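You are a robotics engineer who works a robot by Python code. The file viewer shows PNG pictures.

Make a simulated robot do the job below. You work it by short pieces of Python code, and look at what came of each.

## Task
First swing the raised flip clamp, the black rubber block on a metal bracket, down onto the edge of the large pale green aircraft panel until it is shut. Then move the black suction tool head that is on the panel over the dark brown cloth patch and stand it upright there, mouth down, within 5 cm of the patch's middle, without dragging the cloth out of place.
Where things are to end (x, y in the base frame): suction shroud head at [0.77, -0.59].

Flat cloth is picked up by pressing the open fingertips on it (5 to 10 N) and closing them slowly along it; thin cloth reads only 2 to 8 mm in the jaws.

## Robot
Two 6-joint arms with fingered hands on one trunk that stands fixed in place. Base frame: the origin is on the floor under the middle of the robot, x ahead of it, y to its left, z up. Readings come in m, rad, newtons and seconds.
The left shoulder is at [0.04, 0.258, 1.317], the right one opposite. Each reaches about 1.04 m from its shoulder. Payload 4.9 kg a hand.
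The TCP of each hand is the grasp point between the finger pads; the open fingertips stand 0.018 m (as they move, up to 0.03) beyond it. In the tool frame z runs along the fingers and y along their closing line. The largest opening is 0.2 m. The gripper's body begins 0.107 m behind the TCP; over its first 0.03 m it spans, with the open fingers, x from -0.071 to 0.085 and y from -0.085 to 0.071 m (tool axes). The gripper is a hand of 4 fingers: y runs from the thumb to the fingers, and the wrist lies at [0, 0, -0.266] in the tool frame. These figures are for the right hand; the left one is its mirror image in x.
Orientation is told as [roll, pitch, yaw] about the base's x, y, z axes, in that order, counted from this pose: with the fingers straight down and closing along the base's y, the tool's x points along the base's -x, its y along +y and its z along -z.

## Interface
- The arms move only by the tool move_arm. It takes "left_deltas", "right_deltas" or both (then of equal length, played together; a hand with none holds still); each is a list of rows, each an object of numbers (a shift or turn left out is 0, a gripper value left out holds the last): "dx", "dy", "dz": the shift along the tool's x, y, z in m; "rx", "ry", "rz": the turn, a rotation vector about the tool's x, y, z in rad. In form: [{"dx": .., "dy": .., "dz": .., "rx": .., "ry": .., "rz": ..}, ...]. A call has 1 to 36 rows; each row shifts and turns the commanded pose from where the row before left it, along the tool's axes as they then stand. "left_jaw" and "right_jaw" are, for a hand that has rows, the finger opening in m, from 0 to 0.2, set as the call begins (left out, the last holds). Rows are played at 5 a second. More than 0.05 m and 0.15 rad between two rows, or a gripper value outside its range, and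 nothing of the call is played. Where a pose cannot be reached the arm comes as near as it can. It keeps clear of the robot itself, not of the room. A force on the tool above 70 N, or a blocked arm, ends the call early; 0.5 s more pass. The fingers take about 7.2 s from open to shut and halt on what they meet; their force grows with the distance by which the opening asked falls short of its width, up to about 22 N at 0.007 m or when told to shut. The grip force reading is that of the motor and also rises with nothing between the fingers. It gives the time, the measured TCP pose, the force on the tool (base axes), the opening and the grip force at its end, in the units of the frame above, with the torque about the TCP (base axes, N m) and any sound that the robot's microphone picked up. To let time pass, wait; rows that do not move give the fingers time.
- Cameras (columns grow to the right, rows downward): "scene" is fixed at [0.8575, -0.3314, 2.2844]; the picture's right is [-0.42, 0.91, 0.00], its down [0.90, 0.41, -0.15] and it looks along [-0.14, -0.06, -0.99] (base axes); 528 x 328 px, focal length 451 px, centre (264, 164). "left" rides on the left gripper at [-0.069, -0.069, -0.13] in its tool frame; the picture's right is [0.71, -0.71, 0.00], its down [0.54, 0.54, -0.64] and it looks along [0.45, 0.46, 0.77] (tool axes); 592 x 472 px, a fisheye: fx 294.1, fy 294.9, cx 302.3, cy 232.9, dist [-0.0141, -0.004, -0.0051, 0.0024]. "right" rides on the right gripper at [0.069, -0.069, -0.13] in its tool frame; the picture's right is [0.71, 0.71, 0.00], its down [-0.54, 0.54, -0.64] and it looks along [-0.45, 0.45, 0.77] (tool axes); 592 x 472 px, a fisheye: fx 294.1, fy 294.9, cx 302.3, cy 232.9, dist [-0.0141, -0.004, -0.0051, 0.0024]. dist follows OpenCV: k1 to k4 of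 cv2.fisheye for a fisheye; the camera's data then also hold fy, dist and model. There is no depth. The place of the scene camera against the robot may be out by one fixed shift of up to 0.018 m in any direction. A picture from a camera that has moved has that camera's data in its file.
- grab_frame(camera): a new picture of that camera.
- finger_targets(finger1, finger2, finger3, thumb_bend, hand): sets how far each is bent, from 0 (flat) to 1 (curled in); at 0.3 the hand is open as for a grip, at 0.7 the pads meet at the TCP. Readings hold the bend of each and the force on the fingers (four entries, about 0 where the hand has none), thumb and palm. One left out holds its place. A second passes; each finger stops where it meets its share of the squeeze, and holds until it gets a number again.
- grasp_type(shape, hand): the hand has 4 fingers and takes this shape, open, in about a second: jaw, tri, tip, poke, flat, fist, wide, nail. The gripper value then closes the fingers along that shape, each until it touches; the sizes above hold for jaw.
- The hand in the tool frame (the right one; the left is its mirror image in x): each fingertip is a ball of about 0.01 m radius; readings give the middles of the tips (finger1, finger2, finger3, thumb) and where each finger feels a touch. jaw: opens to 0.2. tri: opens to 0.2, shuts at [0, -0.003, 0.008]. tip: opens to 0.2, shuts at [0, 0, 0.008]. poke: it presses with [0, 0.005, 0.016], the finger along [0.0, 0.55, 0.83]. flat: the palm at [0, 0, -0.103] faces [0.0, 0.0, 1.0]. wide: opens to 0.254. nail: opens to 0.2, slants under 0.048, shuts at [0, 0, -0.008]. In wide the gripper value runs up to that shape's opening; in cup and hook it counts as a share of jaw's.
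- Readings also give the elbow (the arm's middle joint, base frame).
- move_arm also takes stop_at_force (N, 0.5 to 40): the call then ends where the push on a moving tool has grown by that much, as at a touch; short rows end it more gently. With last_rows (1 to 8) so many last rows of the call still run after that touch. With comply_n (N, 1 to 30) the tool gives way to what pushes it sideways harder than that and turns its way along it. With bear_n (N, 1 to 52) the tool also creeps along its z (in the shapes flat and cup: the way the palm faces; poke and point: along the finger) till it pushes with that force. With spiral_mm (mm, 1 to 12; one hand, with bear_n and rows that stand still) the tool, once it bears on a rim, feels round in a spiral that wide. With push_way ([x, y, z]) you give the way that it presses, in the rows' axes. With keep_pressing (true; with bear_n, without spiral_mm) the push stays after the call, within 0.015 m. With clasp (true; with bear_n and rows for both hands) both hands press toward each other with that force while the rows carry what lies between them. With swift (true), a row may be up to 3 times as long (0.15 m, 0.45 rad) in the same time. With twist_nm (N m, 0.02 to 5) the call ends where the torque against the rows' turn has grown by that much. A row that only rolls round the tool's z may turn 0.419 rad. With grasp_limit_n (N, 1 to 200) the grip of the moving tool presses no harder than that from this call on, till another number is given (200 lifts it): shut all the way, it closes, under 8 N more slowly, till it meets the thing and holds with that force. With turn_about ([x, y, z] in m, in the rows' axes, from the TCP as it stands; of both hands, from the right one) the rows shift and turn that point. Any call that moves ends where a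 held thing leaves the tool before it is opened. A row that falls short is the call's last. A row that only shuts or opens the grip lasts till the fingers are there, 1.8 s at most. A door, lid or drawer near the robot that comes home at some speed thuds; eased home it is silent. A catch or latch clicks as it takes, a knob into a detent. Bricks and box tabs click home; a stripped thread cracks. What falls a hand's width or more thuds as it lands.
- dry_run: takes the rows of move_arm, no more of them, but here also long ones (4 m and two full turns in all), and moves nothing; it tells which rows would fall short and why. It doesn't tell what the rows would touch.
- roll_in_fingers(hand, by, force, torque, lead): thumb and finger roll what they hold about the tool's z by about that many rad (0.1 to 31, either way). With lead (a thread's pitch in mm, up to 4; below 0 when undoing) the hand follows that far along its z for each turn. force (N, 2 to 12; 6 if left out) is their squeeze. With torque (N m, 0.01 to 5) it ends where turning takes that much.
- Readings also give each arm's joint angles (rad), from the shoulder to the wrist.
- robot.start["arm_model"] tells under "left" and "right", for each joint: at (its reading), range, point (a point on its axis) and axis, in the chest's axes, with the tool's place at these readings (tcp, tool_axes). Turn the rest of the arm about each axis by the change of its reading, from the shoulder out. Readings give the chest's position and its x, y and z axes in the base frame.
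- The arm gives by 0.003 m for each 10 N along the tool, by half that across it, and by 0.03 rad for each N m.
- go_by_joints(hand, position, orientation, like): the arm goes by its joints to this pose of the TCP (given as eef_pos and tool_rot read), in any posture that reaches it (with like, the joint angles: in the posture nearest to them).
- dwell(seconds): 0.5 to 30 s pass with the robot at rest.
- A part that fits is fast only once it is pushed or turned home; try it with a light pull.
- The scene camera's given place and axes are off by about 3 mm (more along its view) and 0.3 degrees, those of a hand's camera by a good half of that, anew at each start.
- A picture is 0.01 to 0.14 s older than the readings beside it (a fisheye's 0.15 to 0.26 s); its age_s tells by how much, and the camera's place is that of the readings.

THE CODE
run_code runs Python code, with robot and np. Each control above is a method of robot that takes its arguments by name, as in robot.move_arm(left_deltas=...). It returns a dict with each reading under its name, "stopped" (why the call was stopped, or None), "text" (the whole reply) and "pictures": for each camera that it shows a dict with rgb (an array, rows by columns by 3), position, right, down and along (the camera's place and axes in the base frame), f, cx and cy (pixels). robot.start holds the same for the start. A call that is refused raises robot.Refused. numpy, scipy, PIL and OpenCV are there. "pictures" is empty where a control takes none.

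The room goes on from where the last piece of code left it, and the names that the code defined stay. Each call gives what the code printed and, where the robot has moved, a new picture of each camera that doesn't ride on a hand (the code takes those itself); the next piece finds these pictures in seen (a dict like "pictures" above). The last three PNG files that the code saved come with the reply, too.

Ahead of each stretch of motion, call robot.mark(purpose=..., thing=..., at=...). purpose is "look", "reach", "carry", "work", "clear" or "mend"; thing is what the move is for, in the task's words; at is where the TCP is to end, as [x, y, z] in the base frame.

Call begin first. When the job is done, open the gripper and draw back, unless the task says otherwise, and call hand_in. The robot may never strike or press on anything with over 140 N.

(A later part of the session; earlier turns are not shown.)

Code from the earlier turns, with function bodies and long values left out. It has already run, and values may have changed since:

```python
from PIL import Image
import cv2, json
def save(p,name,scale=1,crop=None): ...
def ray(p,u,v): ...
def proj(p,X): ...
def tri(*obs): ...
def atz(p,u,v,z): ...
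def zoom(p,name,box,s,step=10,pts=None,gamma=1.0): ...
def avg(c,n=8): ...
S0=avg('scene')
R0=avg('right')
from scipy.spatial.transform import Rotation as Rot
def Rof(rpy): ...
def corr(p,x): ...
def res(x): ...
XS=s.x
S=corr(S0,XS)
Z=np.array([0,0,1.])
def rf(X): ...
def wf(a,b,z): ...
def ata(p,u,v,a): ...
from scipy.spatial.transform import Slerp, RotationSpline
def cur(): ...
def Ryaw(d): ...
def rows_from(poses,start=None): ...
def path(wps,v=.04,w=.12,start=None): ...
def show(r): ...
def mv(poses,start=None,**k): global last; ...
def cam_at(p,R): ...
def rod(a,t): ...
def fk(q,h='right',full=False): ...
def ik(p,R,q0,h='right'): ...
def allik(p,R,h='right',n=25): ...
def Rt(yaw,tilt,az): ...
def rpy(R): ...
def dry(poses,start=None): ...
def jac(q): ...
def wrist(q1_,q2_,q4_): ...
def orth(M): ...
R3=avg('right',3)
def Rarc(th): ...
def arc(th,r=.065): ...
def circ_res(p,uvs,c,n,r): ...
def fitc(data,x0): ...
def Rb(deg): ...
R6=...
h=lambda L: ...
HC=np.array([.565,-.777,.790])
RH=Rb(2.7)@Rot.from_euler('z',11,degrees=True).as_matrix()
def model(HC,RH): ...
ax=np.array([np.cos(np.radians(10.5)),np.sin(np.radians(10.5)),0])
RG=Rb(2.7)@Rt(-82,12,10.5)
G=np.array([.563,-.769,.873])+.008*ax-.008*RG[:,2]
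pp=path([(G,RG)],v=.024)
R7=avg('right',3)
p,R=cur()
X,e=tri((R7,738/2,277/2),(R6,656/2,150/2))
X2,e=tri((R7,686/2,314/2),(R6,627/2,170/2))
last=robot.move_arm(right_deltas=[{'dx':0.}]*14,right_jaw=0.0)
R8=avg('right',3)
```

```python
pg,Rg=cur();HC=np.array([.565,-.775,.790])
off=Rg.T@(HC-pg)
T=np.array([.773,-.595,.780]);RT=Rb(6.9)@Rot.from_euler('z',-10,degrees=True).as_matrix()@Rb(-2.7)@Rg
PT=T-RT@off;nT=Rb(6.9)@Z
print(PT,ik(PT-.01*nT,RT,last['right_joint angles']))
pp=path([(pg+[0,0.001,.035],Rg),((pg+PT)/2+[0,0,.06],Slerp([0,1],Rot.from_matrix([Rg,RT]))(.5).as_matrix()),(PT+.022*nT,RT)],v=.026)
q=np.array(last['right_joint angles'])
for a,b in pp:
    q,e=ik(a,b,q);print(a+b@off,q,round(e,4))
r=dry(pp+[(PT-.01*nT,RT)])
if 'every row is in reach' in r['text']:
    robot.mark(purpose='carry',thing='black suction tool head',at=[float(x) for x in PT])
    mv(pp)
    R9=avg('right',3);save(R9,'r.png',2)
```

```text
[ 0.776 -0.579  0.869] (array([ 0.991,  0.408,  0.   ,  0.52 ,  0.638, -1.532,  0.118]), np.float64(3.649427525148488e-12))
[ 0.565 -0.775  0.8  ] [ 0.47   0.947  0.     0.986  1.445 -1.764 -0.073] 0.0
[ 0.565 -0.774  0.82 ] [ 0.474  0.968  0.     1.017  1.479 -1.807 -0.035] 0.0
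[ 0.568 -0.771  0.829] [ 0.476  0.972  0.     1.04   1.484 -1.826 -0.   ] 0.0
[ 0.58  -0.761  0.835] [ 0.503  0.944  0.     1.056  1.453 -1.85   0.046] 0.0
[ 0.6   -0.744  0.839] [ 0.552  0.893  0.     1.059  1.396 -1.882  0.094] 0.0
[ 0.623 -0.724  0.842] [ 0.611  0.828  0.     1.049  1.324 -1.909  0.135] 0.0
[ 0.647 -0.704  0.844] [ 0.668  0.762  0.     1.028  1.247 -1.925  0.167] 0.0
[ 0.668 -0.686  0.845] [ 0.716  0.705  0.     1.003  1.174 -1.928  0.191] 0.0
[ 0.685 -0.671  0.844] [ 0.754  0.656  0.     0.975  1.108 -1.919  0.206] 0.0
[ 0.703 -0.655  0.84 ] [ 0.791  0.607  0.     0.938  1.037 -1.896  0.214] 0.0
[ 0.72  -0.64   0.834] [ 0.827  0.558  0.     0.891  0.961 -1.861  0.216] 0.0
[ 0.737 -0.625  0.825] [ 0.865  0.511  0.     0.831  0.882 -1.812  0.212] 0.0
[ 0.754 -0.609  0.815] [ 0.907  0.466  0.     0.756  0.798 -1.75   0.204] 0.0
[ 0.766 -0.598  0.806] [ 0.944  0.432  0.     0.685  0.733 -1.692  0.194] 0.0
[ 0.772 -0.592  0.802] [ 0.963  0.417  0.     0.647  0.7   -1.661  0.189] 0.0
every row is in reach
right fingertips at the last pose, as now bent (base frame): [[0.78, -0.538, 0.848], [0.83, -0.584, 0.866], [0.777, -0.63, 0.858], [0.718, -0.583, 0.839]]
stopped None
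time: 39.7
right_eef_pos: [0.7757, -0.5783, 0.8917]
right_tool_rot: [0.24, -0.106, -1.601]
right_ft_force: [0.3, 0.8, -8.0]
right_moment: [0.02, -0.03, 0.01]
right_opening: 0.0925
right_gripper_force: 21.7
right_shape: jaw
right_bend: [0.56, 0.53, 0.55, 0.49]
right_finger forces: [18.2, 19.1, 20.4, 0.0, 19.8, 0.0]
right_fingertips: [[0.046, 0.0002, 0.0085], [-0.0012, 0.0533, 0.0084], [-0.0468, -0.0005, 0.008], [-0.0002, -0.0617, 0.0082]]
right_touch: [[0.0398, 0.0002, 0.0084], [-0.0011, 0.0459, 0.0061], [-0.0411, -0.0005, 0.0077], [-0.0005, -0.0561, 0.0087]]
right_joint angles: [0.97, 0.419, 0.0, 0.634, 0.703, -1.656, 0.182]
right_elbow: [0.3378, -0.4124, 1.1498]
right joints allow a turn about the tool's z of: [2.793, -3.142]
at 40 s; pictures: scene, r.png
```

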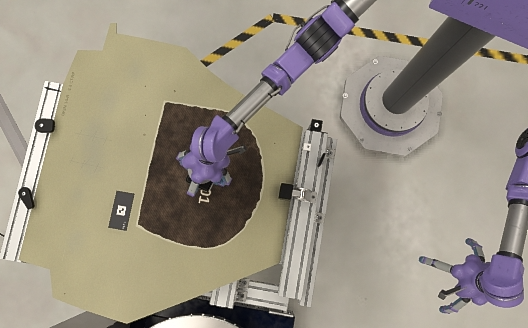

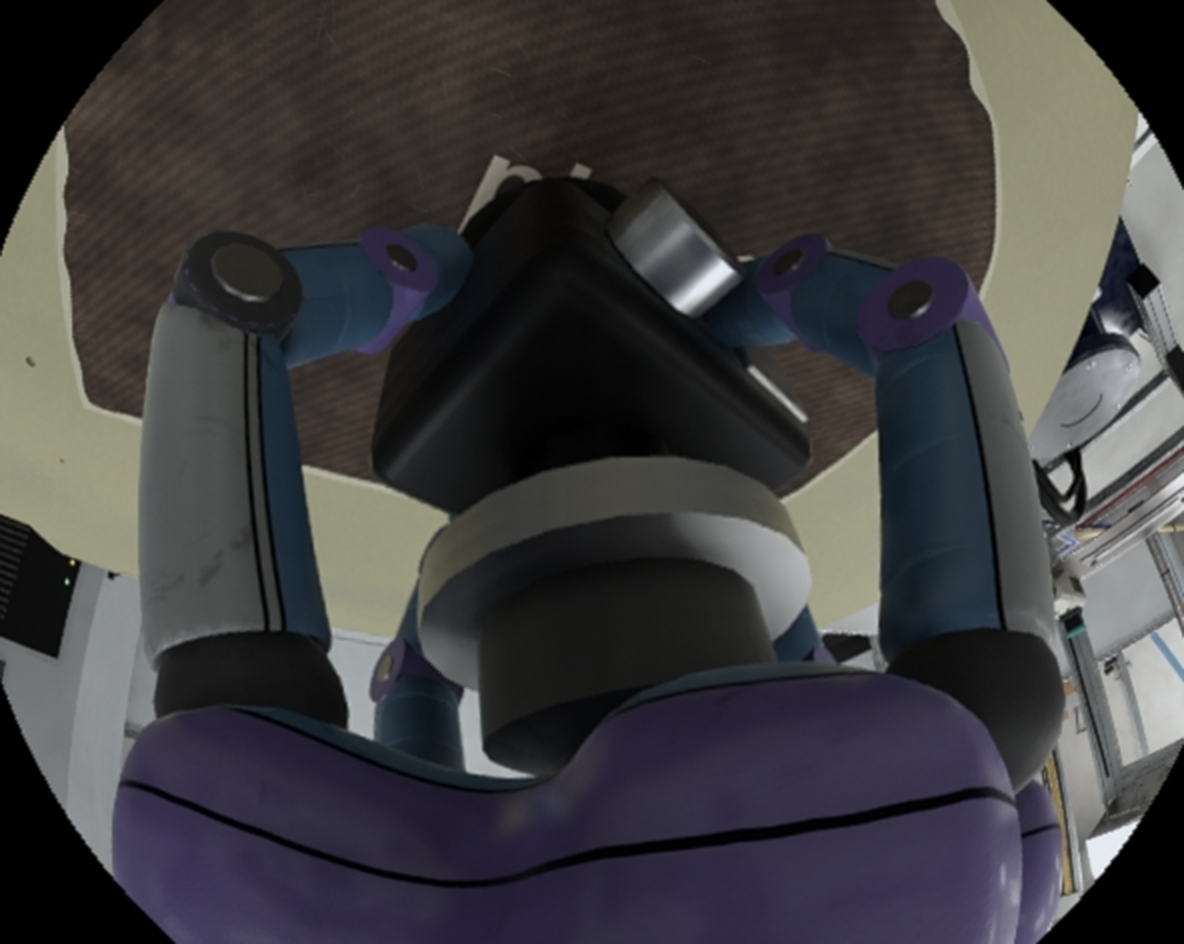

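```python
p,R=cur()
mv([(p-d*nT,R) for d in (.005,.01,.014,.017,.019,.021,.023,.025,.027,.029,.031,.033)],stop_at_force=8)
p,R=cur();print(p+R@off)
```

```text
stopped stopped in row 11 (right hand): the force on the tool changed by as much as was asked; the commanded pose now lies on the row's line, as far along as the tool got
time: 42.4
right_eef_pos: [0.7753, -0.5813, 0.8702]
right_tool_rot: [0.234, -0.107, -1.602]
right_ft_force: [0.3, -0.2, -5.4]
right_moment: [-0.02, 0.04, -0.02]
right_opening: 0.0924
right_gripper_force: 21.9
right_shape: jaw
right_bend: [0.56, 0.53, 0.55, 0.49]
right_finger forces: [18.3, 19.4, 20.7, 0.0, 19.7, 0.0]
right_fingertips: [[0.0467, 0.0009, 0.0082], [-0.0012, 0.0533, 0.0084], [-0.0465, 0.0003, 0.0082], [-0.0002, -0.0617, 0.0082]]
right_touch: [[0.0389, 0.001, 0.008], [-0.0008, 0.0472, 0.0062], [-0.0415, -0.0004, 0.0079], [0.0005, -0.0561, 0.0092]]
right_joint angles: [0.988, 0.414, 0.0, 0.552, 0.661, -1.576, 0.136]
right_elbow: [0.3399, -0.4079, 1.1551]
right joints allow a turn about the tool's z of: [2.793, -3.142]
stopped in row 11 (right hand): the force on the tool changed by as much as was asked; the commanded pose now lies on the row's line, as far along as the tool got
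[ 0.772 -0.597  0.781]
at 42 s; pictures: scene
```

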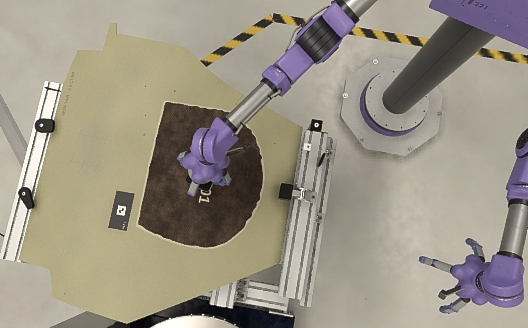

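```python
p,R=cur()
mv([(p-.0015*nT,R)])
p,R=cur()
END=p+np.array([-.13,.05,.19])
robot.mark(purpose='clear',thing='black suction tool head',at=[float(x) for x in END])
last=robot.move_arm(right_deltas=[{'dx':0.}]*3,right_jaw=0.16);show(last)
R10=avg('right',3);save(R10,'r.png',2)
```

```text
stopped None
time: 42.7
right_eef_pos: [0.7753, -0.5813, 0.8701]
right_tool_rot: [0.236, -0.107, -1.602]
right_ft_force: [-0.5, -0.4, -3.6]
right_moment: [-0.04, 0.09, -0.04]
right_opening: 0.0924
right_gripper_force: 21.9
right_shape: jaw
right_bend: [0.56, 0.53, 0.55, 0.49]
right_finger forces: [18.5, 19.3, 20.5, 0.0, 19.7, 0.0]
right_fingertips: [[0.0455, -0.0006, 0.0079], [-0.0012, 0.0533, 0.0084], [-0.0465, 0.0003, 0.0082], [-0.0002, -0.0617, 0.0082]]
right_touch: [[0.0382, 0.0014, 0.0079], [-0.0008, 0.0468, 0.0057], [-0.041, 0.0002, 0.0085], [-0.0001, -0.0562, 0.0094]]
right_joint angles: [0.988, 0.414, 0.0, 0.552, 0.661, -1.574, 0.136]
right_elbow: [0.3399, -0.4079, 1.1551]
right joints allow a turn about the tool's z of: [2.793, -3.142]
stopped None
time: 45.7
right_eef_pos: [0.7765, -0.5816, 0.8701]
right_tool_rot: [0.237, -0.108, -1.6]
right_ft_force: [-0.8, 0.1, 0.2]
right_mean force: [0.25, 0.06, -0.95]
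right_moment: [0.0, -0.01, -0.04]
right_opening: 0.1601
right_gripper_force: 0.2
right_shape: jaw
right_bend: [0.38, 0.38, 0.38, 0.38]
right_finger forces: [0.0, 0.0, 0.0, 0.1, 0.0, 0.1]
right_fingertips: [[0.0905, -0.0002, 0.0084], [0.0002, 0.0896, 0.0087], [-0.0903, -0.0001, 0.0077], [-0.0001, -0.0896, 0.008]]
right_joint angles: [0.984, 0.415, 0.0, 0.555, 0.663, -1.573, 0.134]
right_elbow: [0.3408, -0.4082, 1.1557]
right joints allow a turn about the tool's z of: [2.793, -3.142]
at 46 s; pictures: scene, r.png
```

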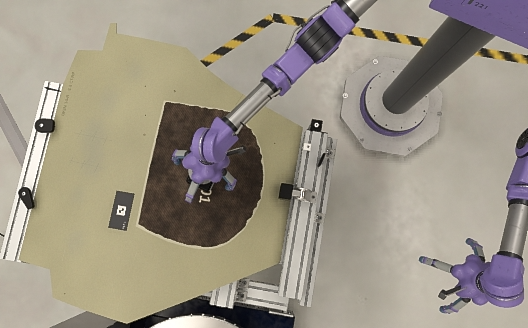

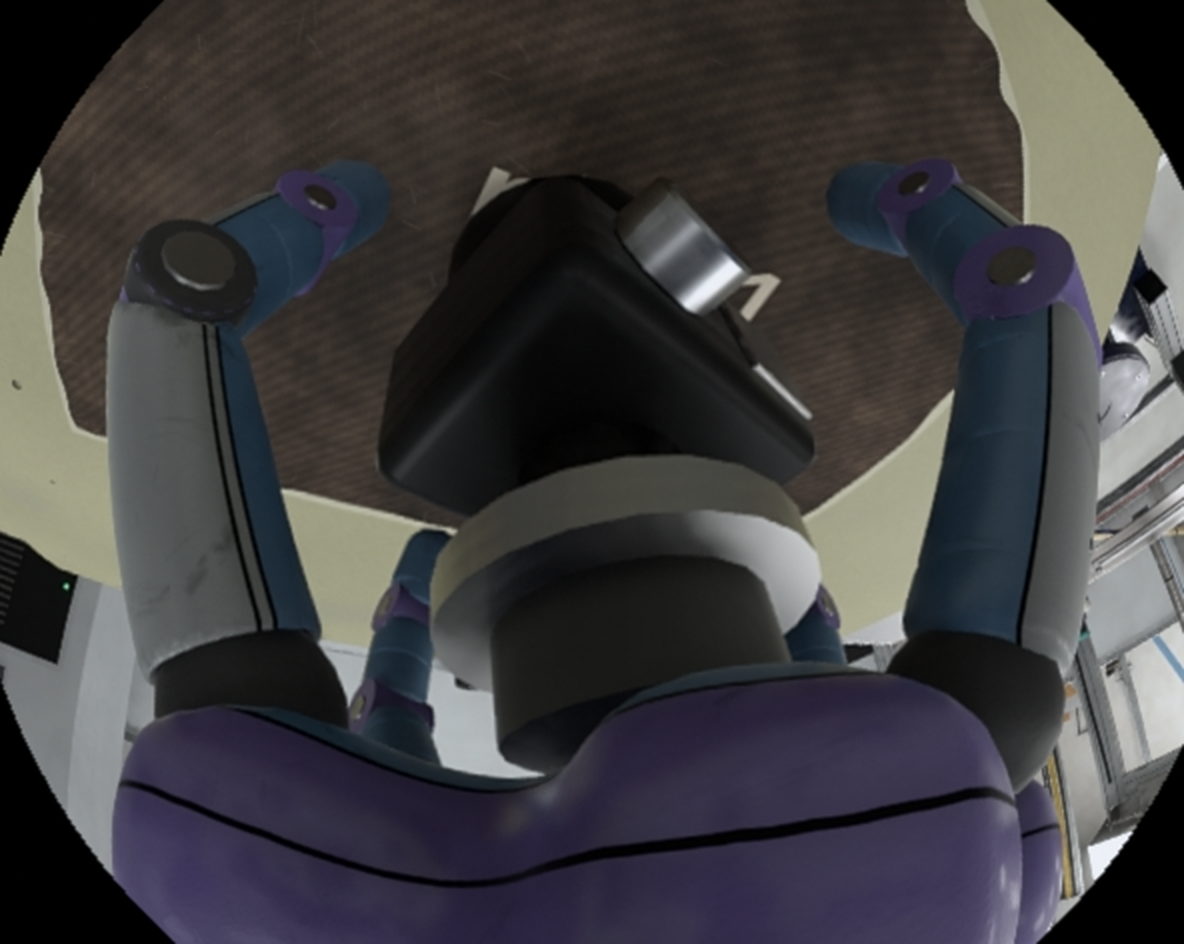

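```python
p,R=cur()
END=p+np.array([-.14,.02,.17])
pp=path([(p+.115*nT,R),(END,R)],v=.035)
q=np.array(last['right_joint angles'])
for a,b in pp:
    q,e=ik(a,b,q);print(a-p,q,round(e,4))
r=dry(pp)
if 'every row is in reach' in r['text']:
    robot.mark(purpose='clear',thing='black suction tool head',at=[float(x) for x in END])
    mv(pp,right_jaw=.2)
    R11=avg('right',3);save(R11,'r.png',2)
    S1=corr(avg('scene'),XS)
    RH2=Rb(6.9)@Rot.from_euler('z',.5,degrees=True).as_matrix()
    zoom(S1,'a.png',(120,85,340,265),5,step=20,gamma=.7,pts=[np.array([.772,-.597,.781])+.172*nT])
    d=np.abs(S1['rgb']-S0['rgb']).mean(2);Image.fromarray(np.clip(d*4,0,255).astype(np.uint8)).resize((1056,656)).save('d.png')
```

```text
[-0.     0.002  0.014] [ 0.986  0.417  0.     0.589  0.682 -1.62   0.159] 0.0
[-0.     0.005  0.043] [ 0.977  0.423  0.     0.676  0.73  -1.723  0.216] 0.0
[-0.001  0.009  0.077] [ 0.981  0.429  0.     0.756  0.783 -1.835  0.279] 0.0
[-0.003  0.012  0.104] [ 0.99   0.433  0.     0.809  0.824 -1.92   0.327] 0.0
[-0.007  0.014  0.123] [ 0.988  0.439  0.     0.86   0.866 -1.991  0.371] 0.0
[-0.024  0.016  0.14 ] [ 0.936  0.464  0.     0.987  0.966 -2.107  0.455] 0.0
[-0.053  0.018  0.154] [ 0.852  0.511  0.     1.156  1.118 -2.247  0.579] 0.0
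[-0.092  0.019  0.165] [ 0.747  0.585  0.     1.337  1.308 -2.377  0.727] 0.0
[-0.124  0.02   0.169] [ 0.655  0.661  0.     1.469  1.459 -2.442  0.839] 0.0
[-0.14  0.02  0.17] [ 0.607  0.705  0.     1.529  1.525 -2.453  0.884] 0.0
every row is in reach
right fingertips at the last pose, as now bent (base frame): [[0.641, -0.472, 1.02], [0.724, -0.563, 1.05], [0.634, -0.651, 1.039], [0.55, -0.561, 1.008]]
stopped None
time: 48.3
right_eef_pos: [0.6366, -0.5597, 1.0406]
right_tool_rot: [0.242, -0.107, -1.604]
right_ft_force: [-0.2, -0.8, -0.1]
right_moment: [-0.06, -0.02, -0.01]
right_opening: 0.1997
right_gripper_force: 0.0
right_shape: jaw
right_bend: [0.3, 0.3, 0.3, 0.3]
right_finger forces: [0.0, 0.0, 0.0, 0.0, 0.0, 0.1]
right_fingertips: [[0.1095, -0.0007, 0.0081], [-0.0004, 0.1106, 0.0077], [-0.1085, 0.0, 0.0077], [-0.0002, -0.1095, 0.0081]]
right_joint angles: [0.597, 0.71, 0.0, 1.541, 1.527, -2.442, 0.887]
right_elbow: [0.2276, -0.5001, 1.1008]
right joints allow a turn about the tool's z of: [2.094, -3.84]
at 48 s; pictures: scene, r.png, a.png, d.png
```

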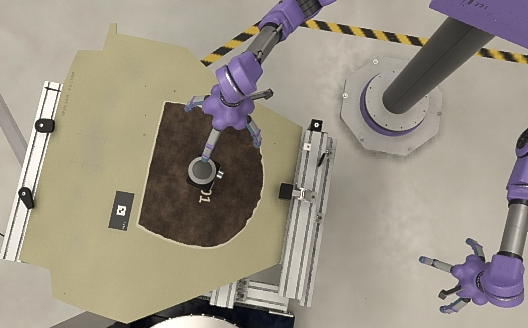

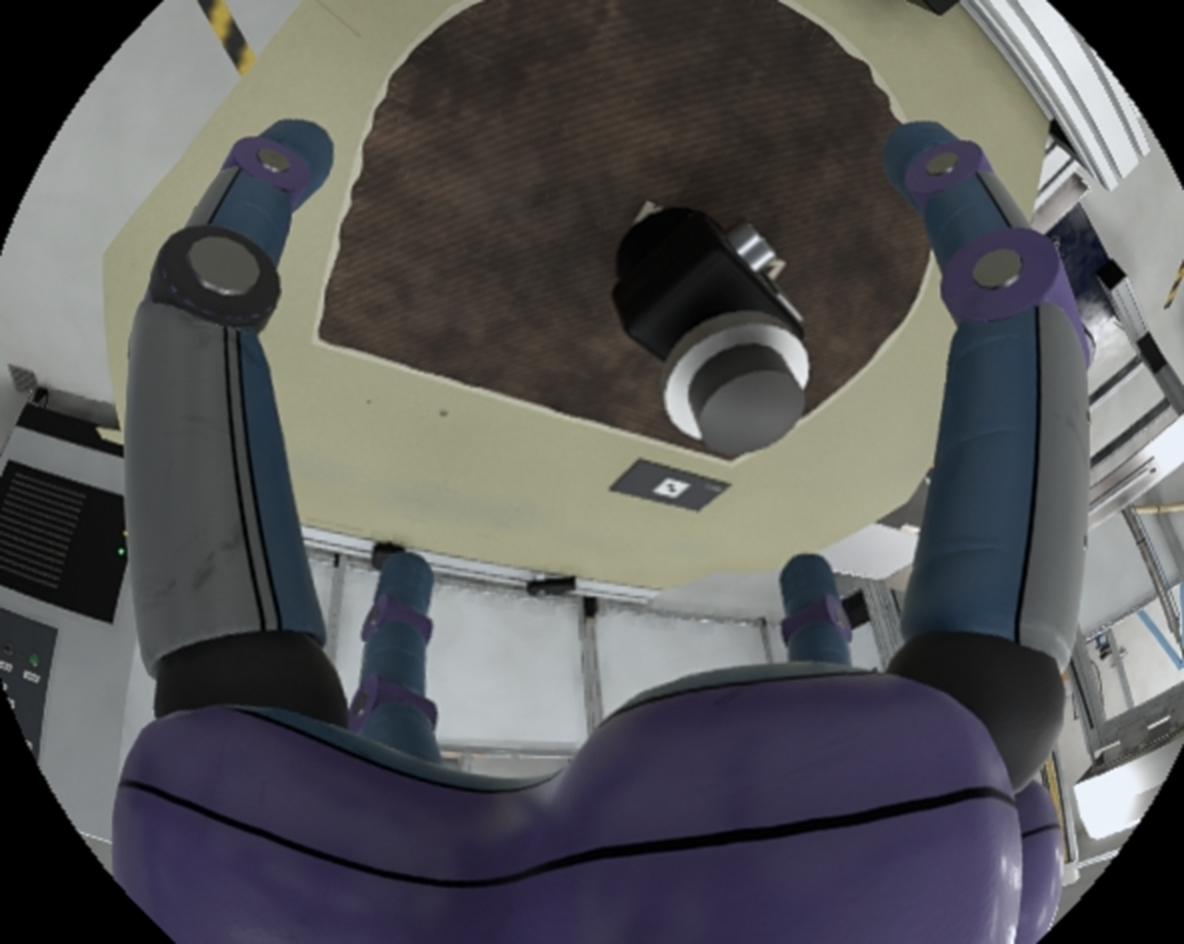

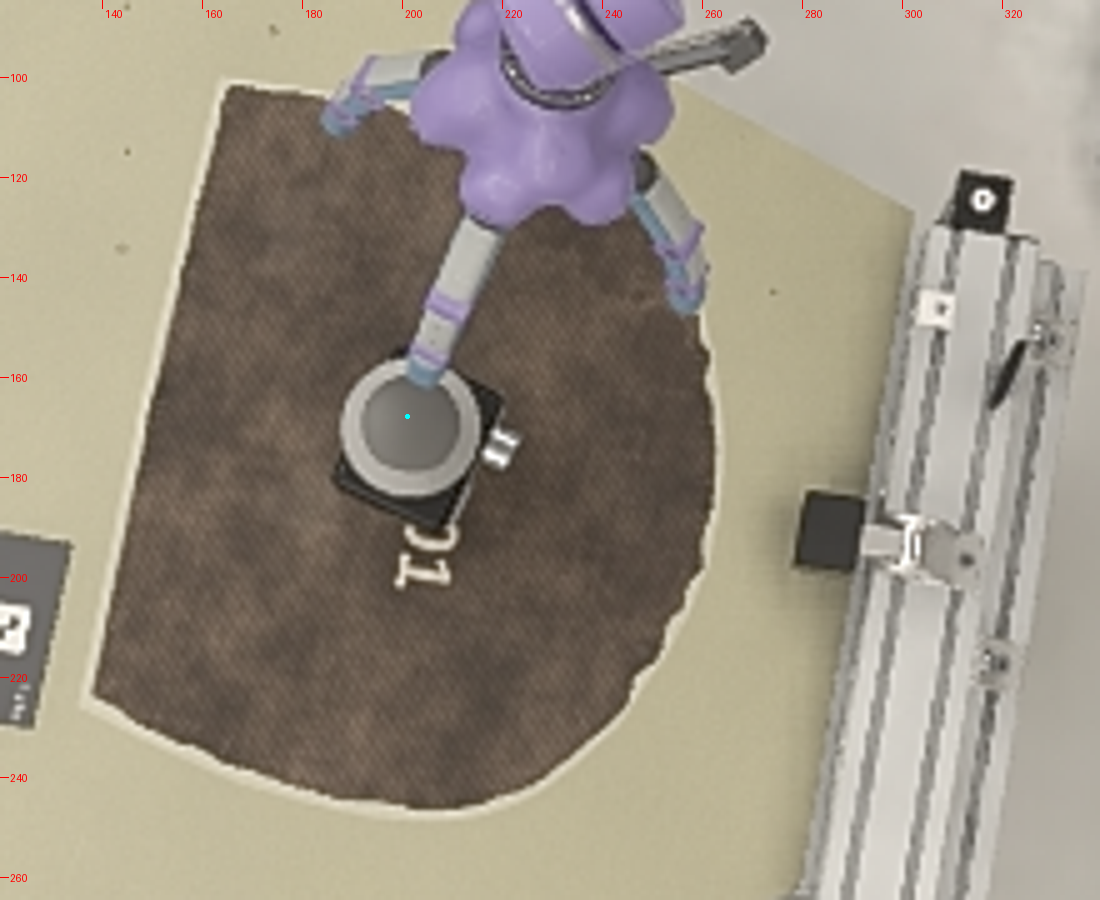

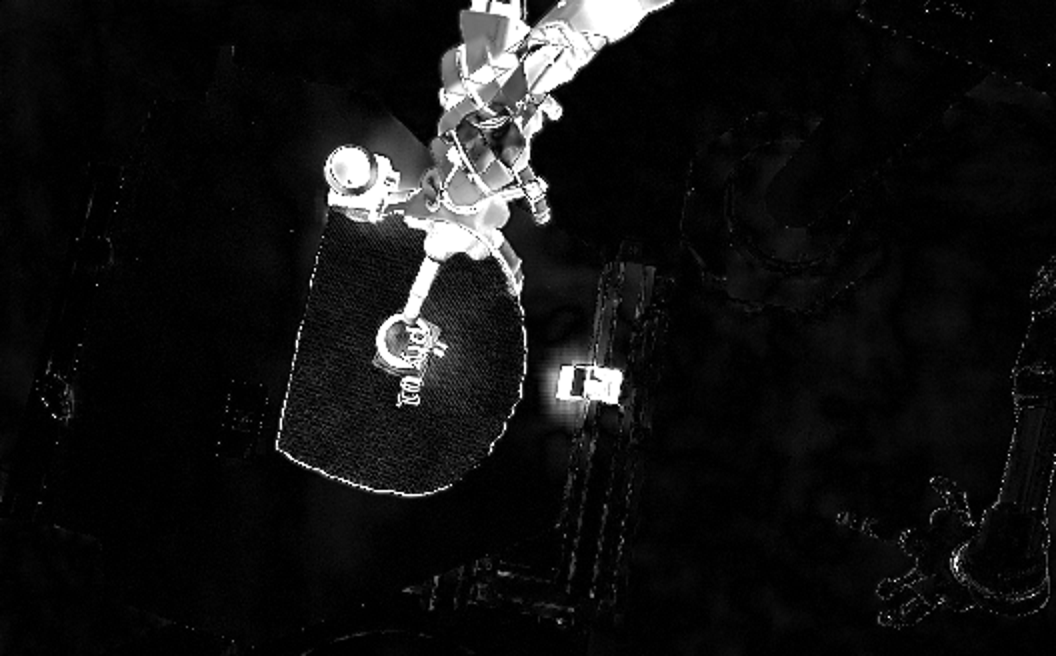

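```python
def shift(a,b,box):
    f=lambda p:p['rgb'].mean(2)[box[1]:box[3],box[0]:box[2]].astype(np.float32)
    _,w=cv2.findTransformECC(f(a),f(b),np.eye(2,3,dtype=np.float32),cv2.MOTION_TRANSLATION);return w[:,2]
print('cloth shift mm',shift(S0,S1,(134,205,260,255))*3.35)
print('head top',tri((S1,201.7,169.5),(R11,751/2,412/2)))
robot.dwell(seconds=2)
R12=avg('right',3)
print('px drift head',shift(R11,R12,(325,150,410,232)),'cloth',shift(R11,R12,(150,140,220,200)))
```

```text
cloth shift mm [ 2.094 -1.957]
head top (array([ 0.77 , -0.574,  0.95 ]), [0.0005, 0.0005])
px drift head [0.413 1.014] cloth [0.552 1.002]
at 50 s; pictures: scene
```

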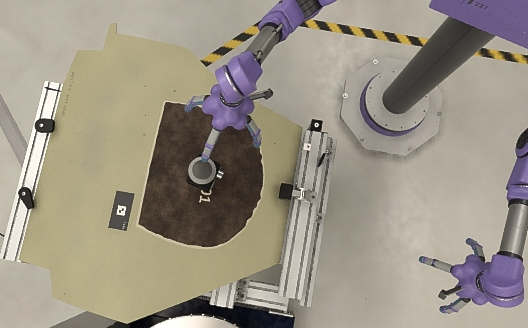

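```python
print('fixed tag',shift(R11,R12,(305,235,368,260)))
S2=corr(avg('scene'),XS)
print('scene mm cloth',shift(S1,S2,(134,205,260,255))*3.35,'head',shift(S1,S2,(184,166,226,192))*3)
```

```text
fixed tag [0.31  1.287]
scene mm cloth [-0.    -0.002] head [0.007 0.002]
at 50 s; pictures: none, as the robot has not moved
```

Request:
hand_in()

```text
Handed in.
```

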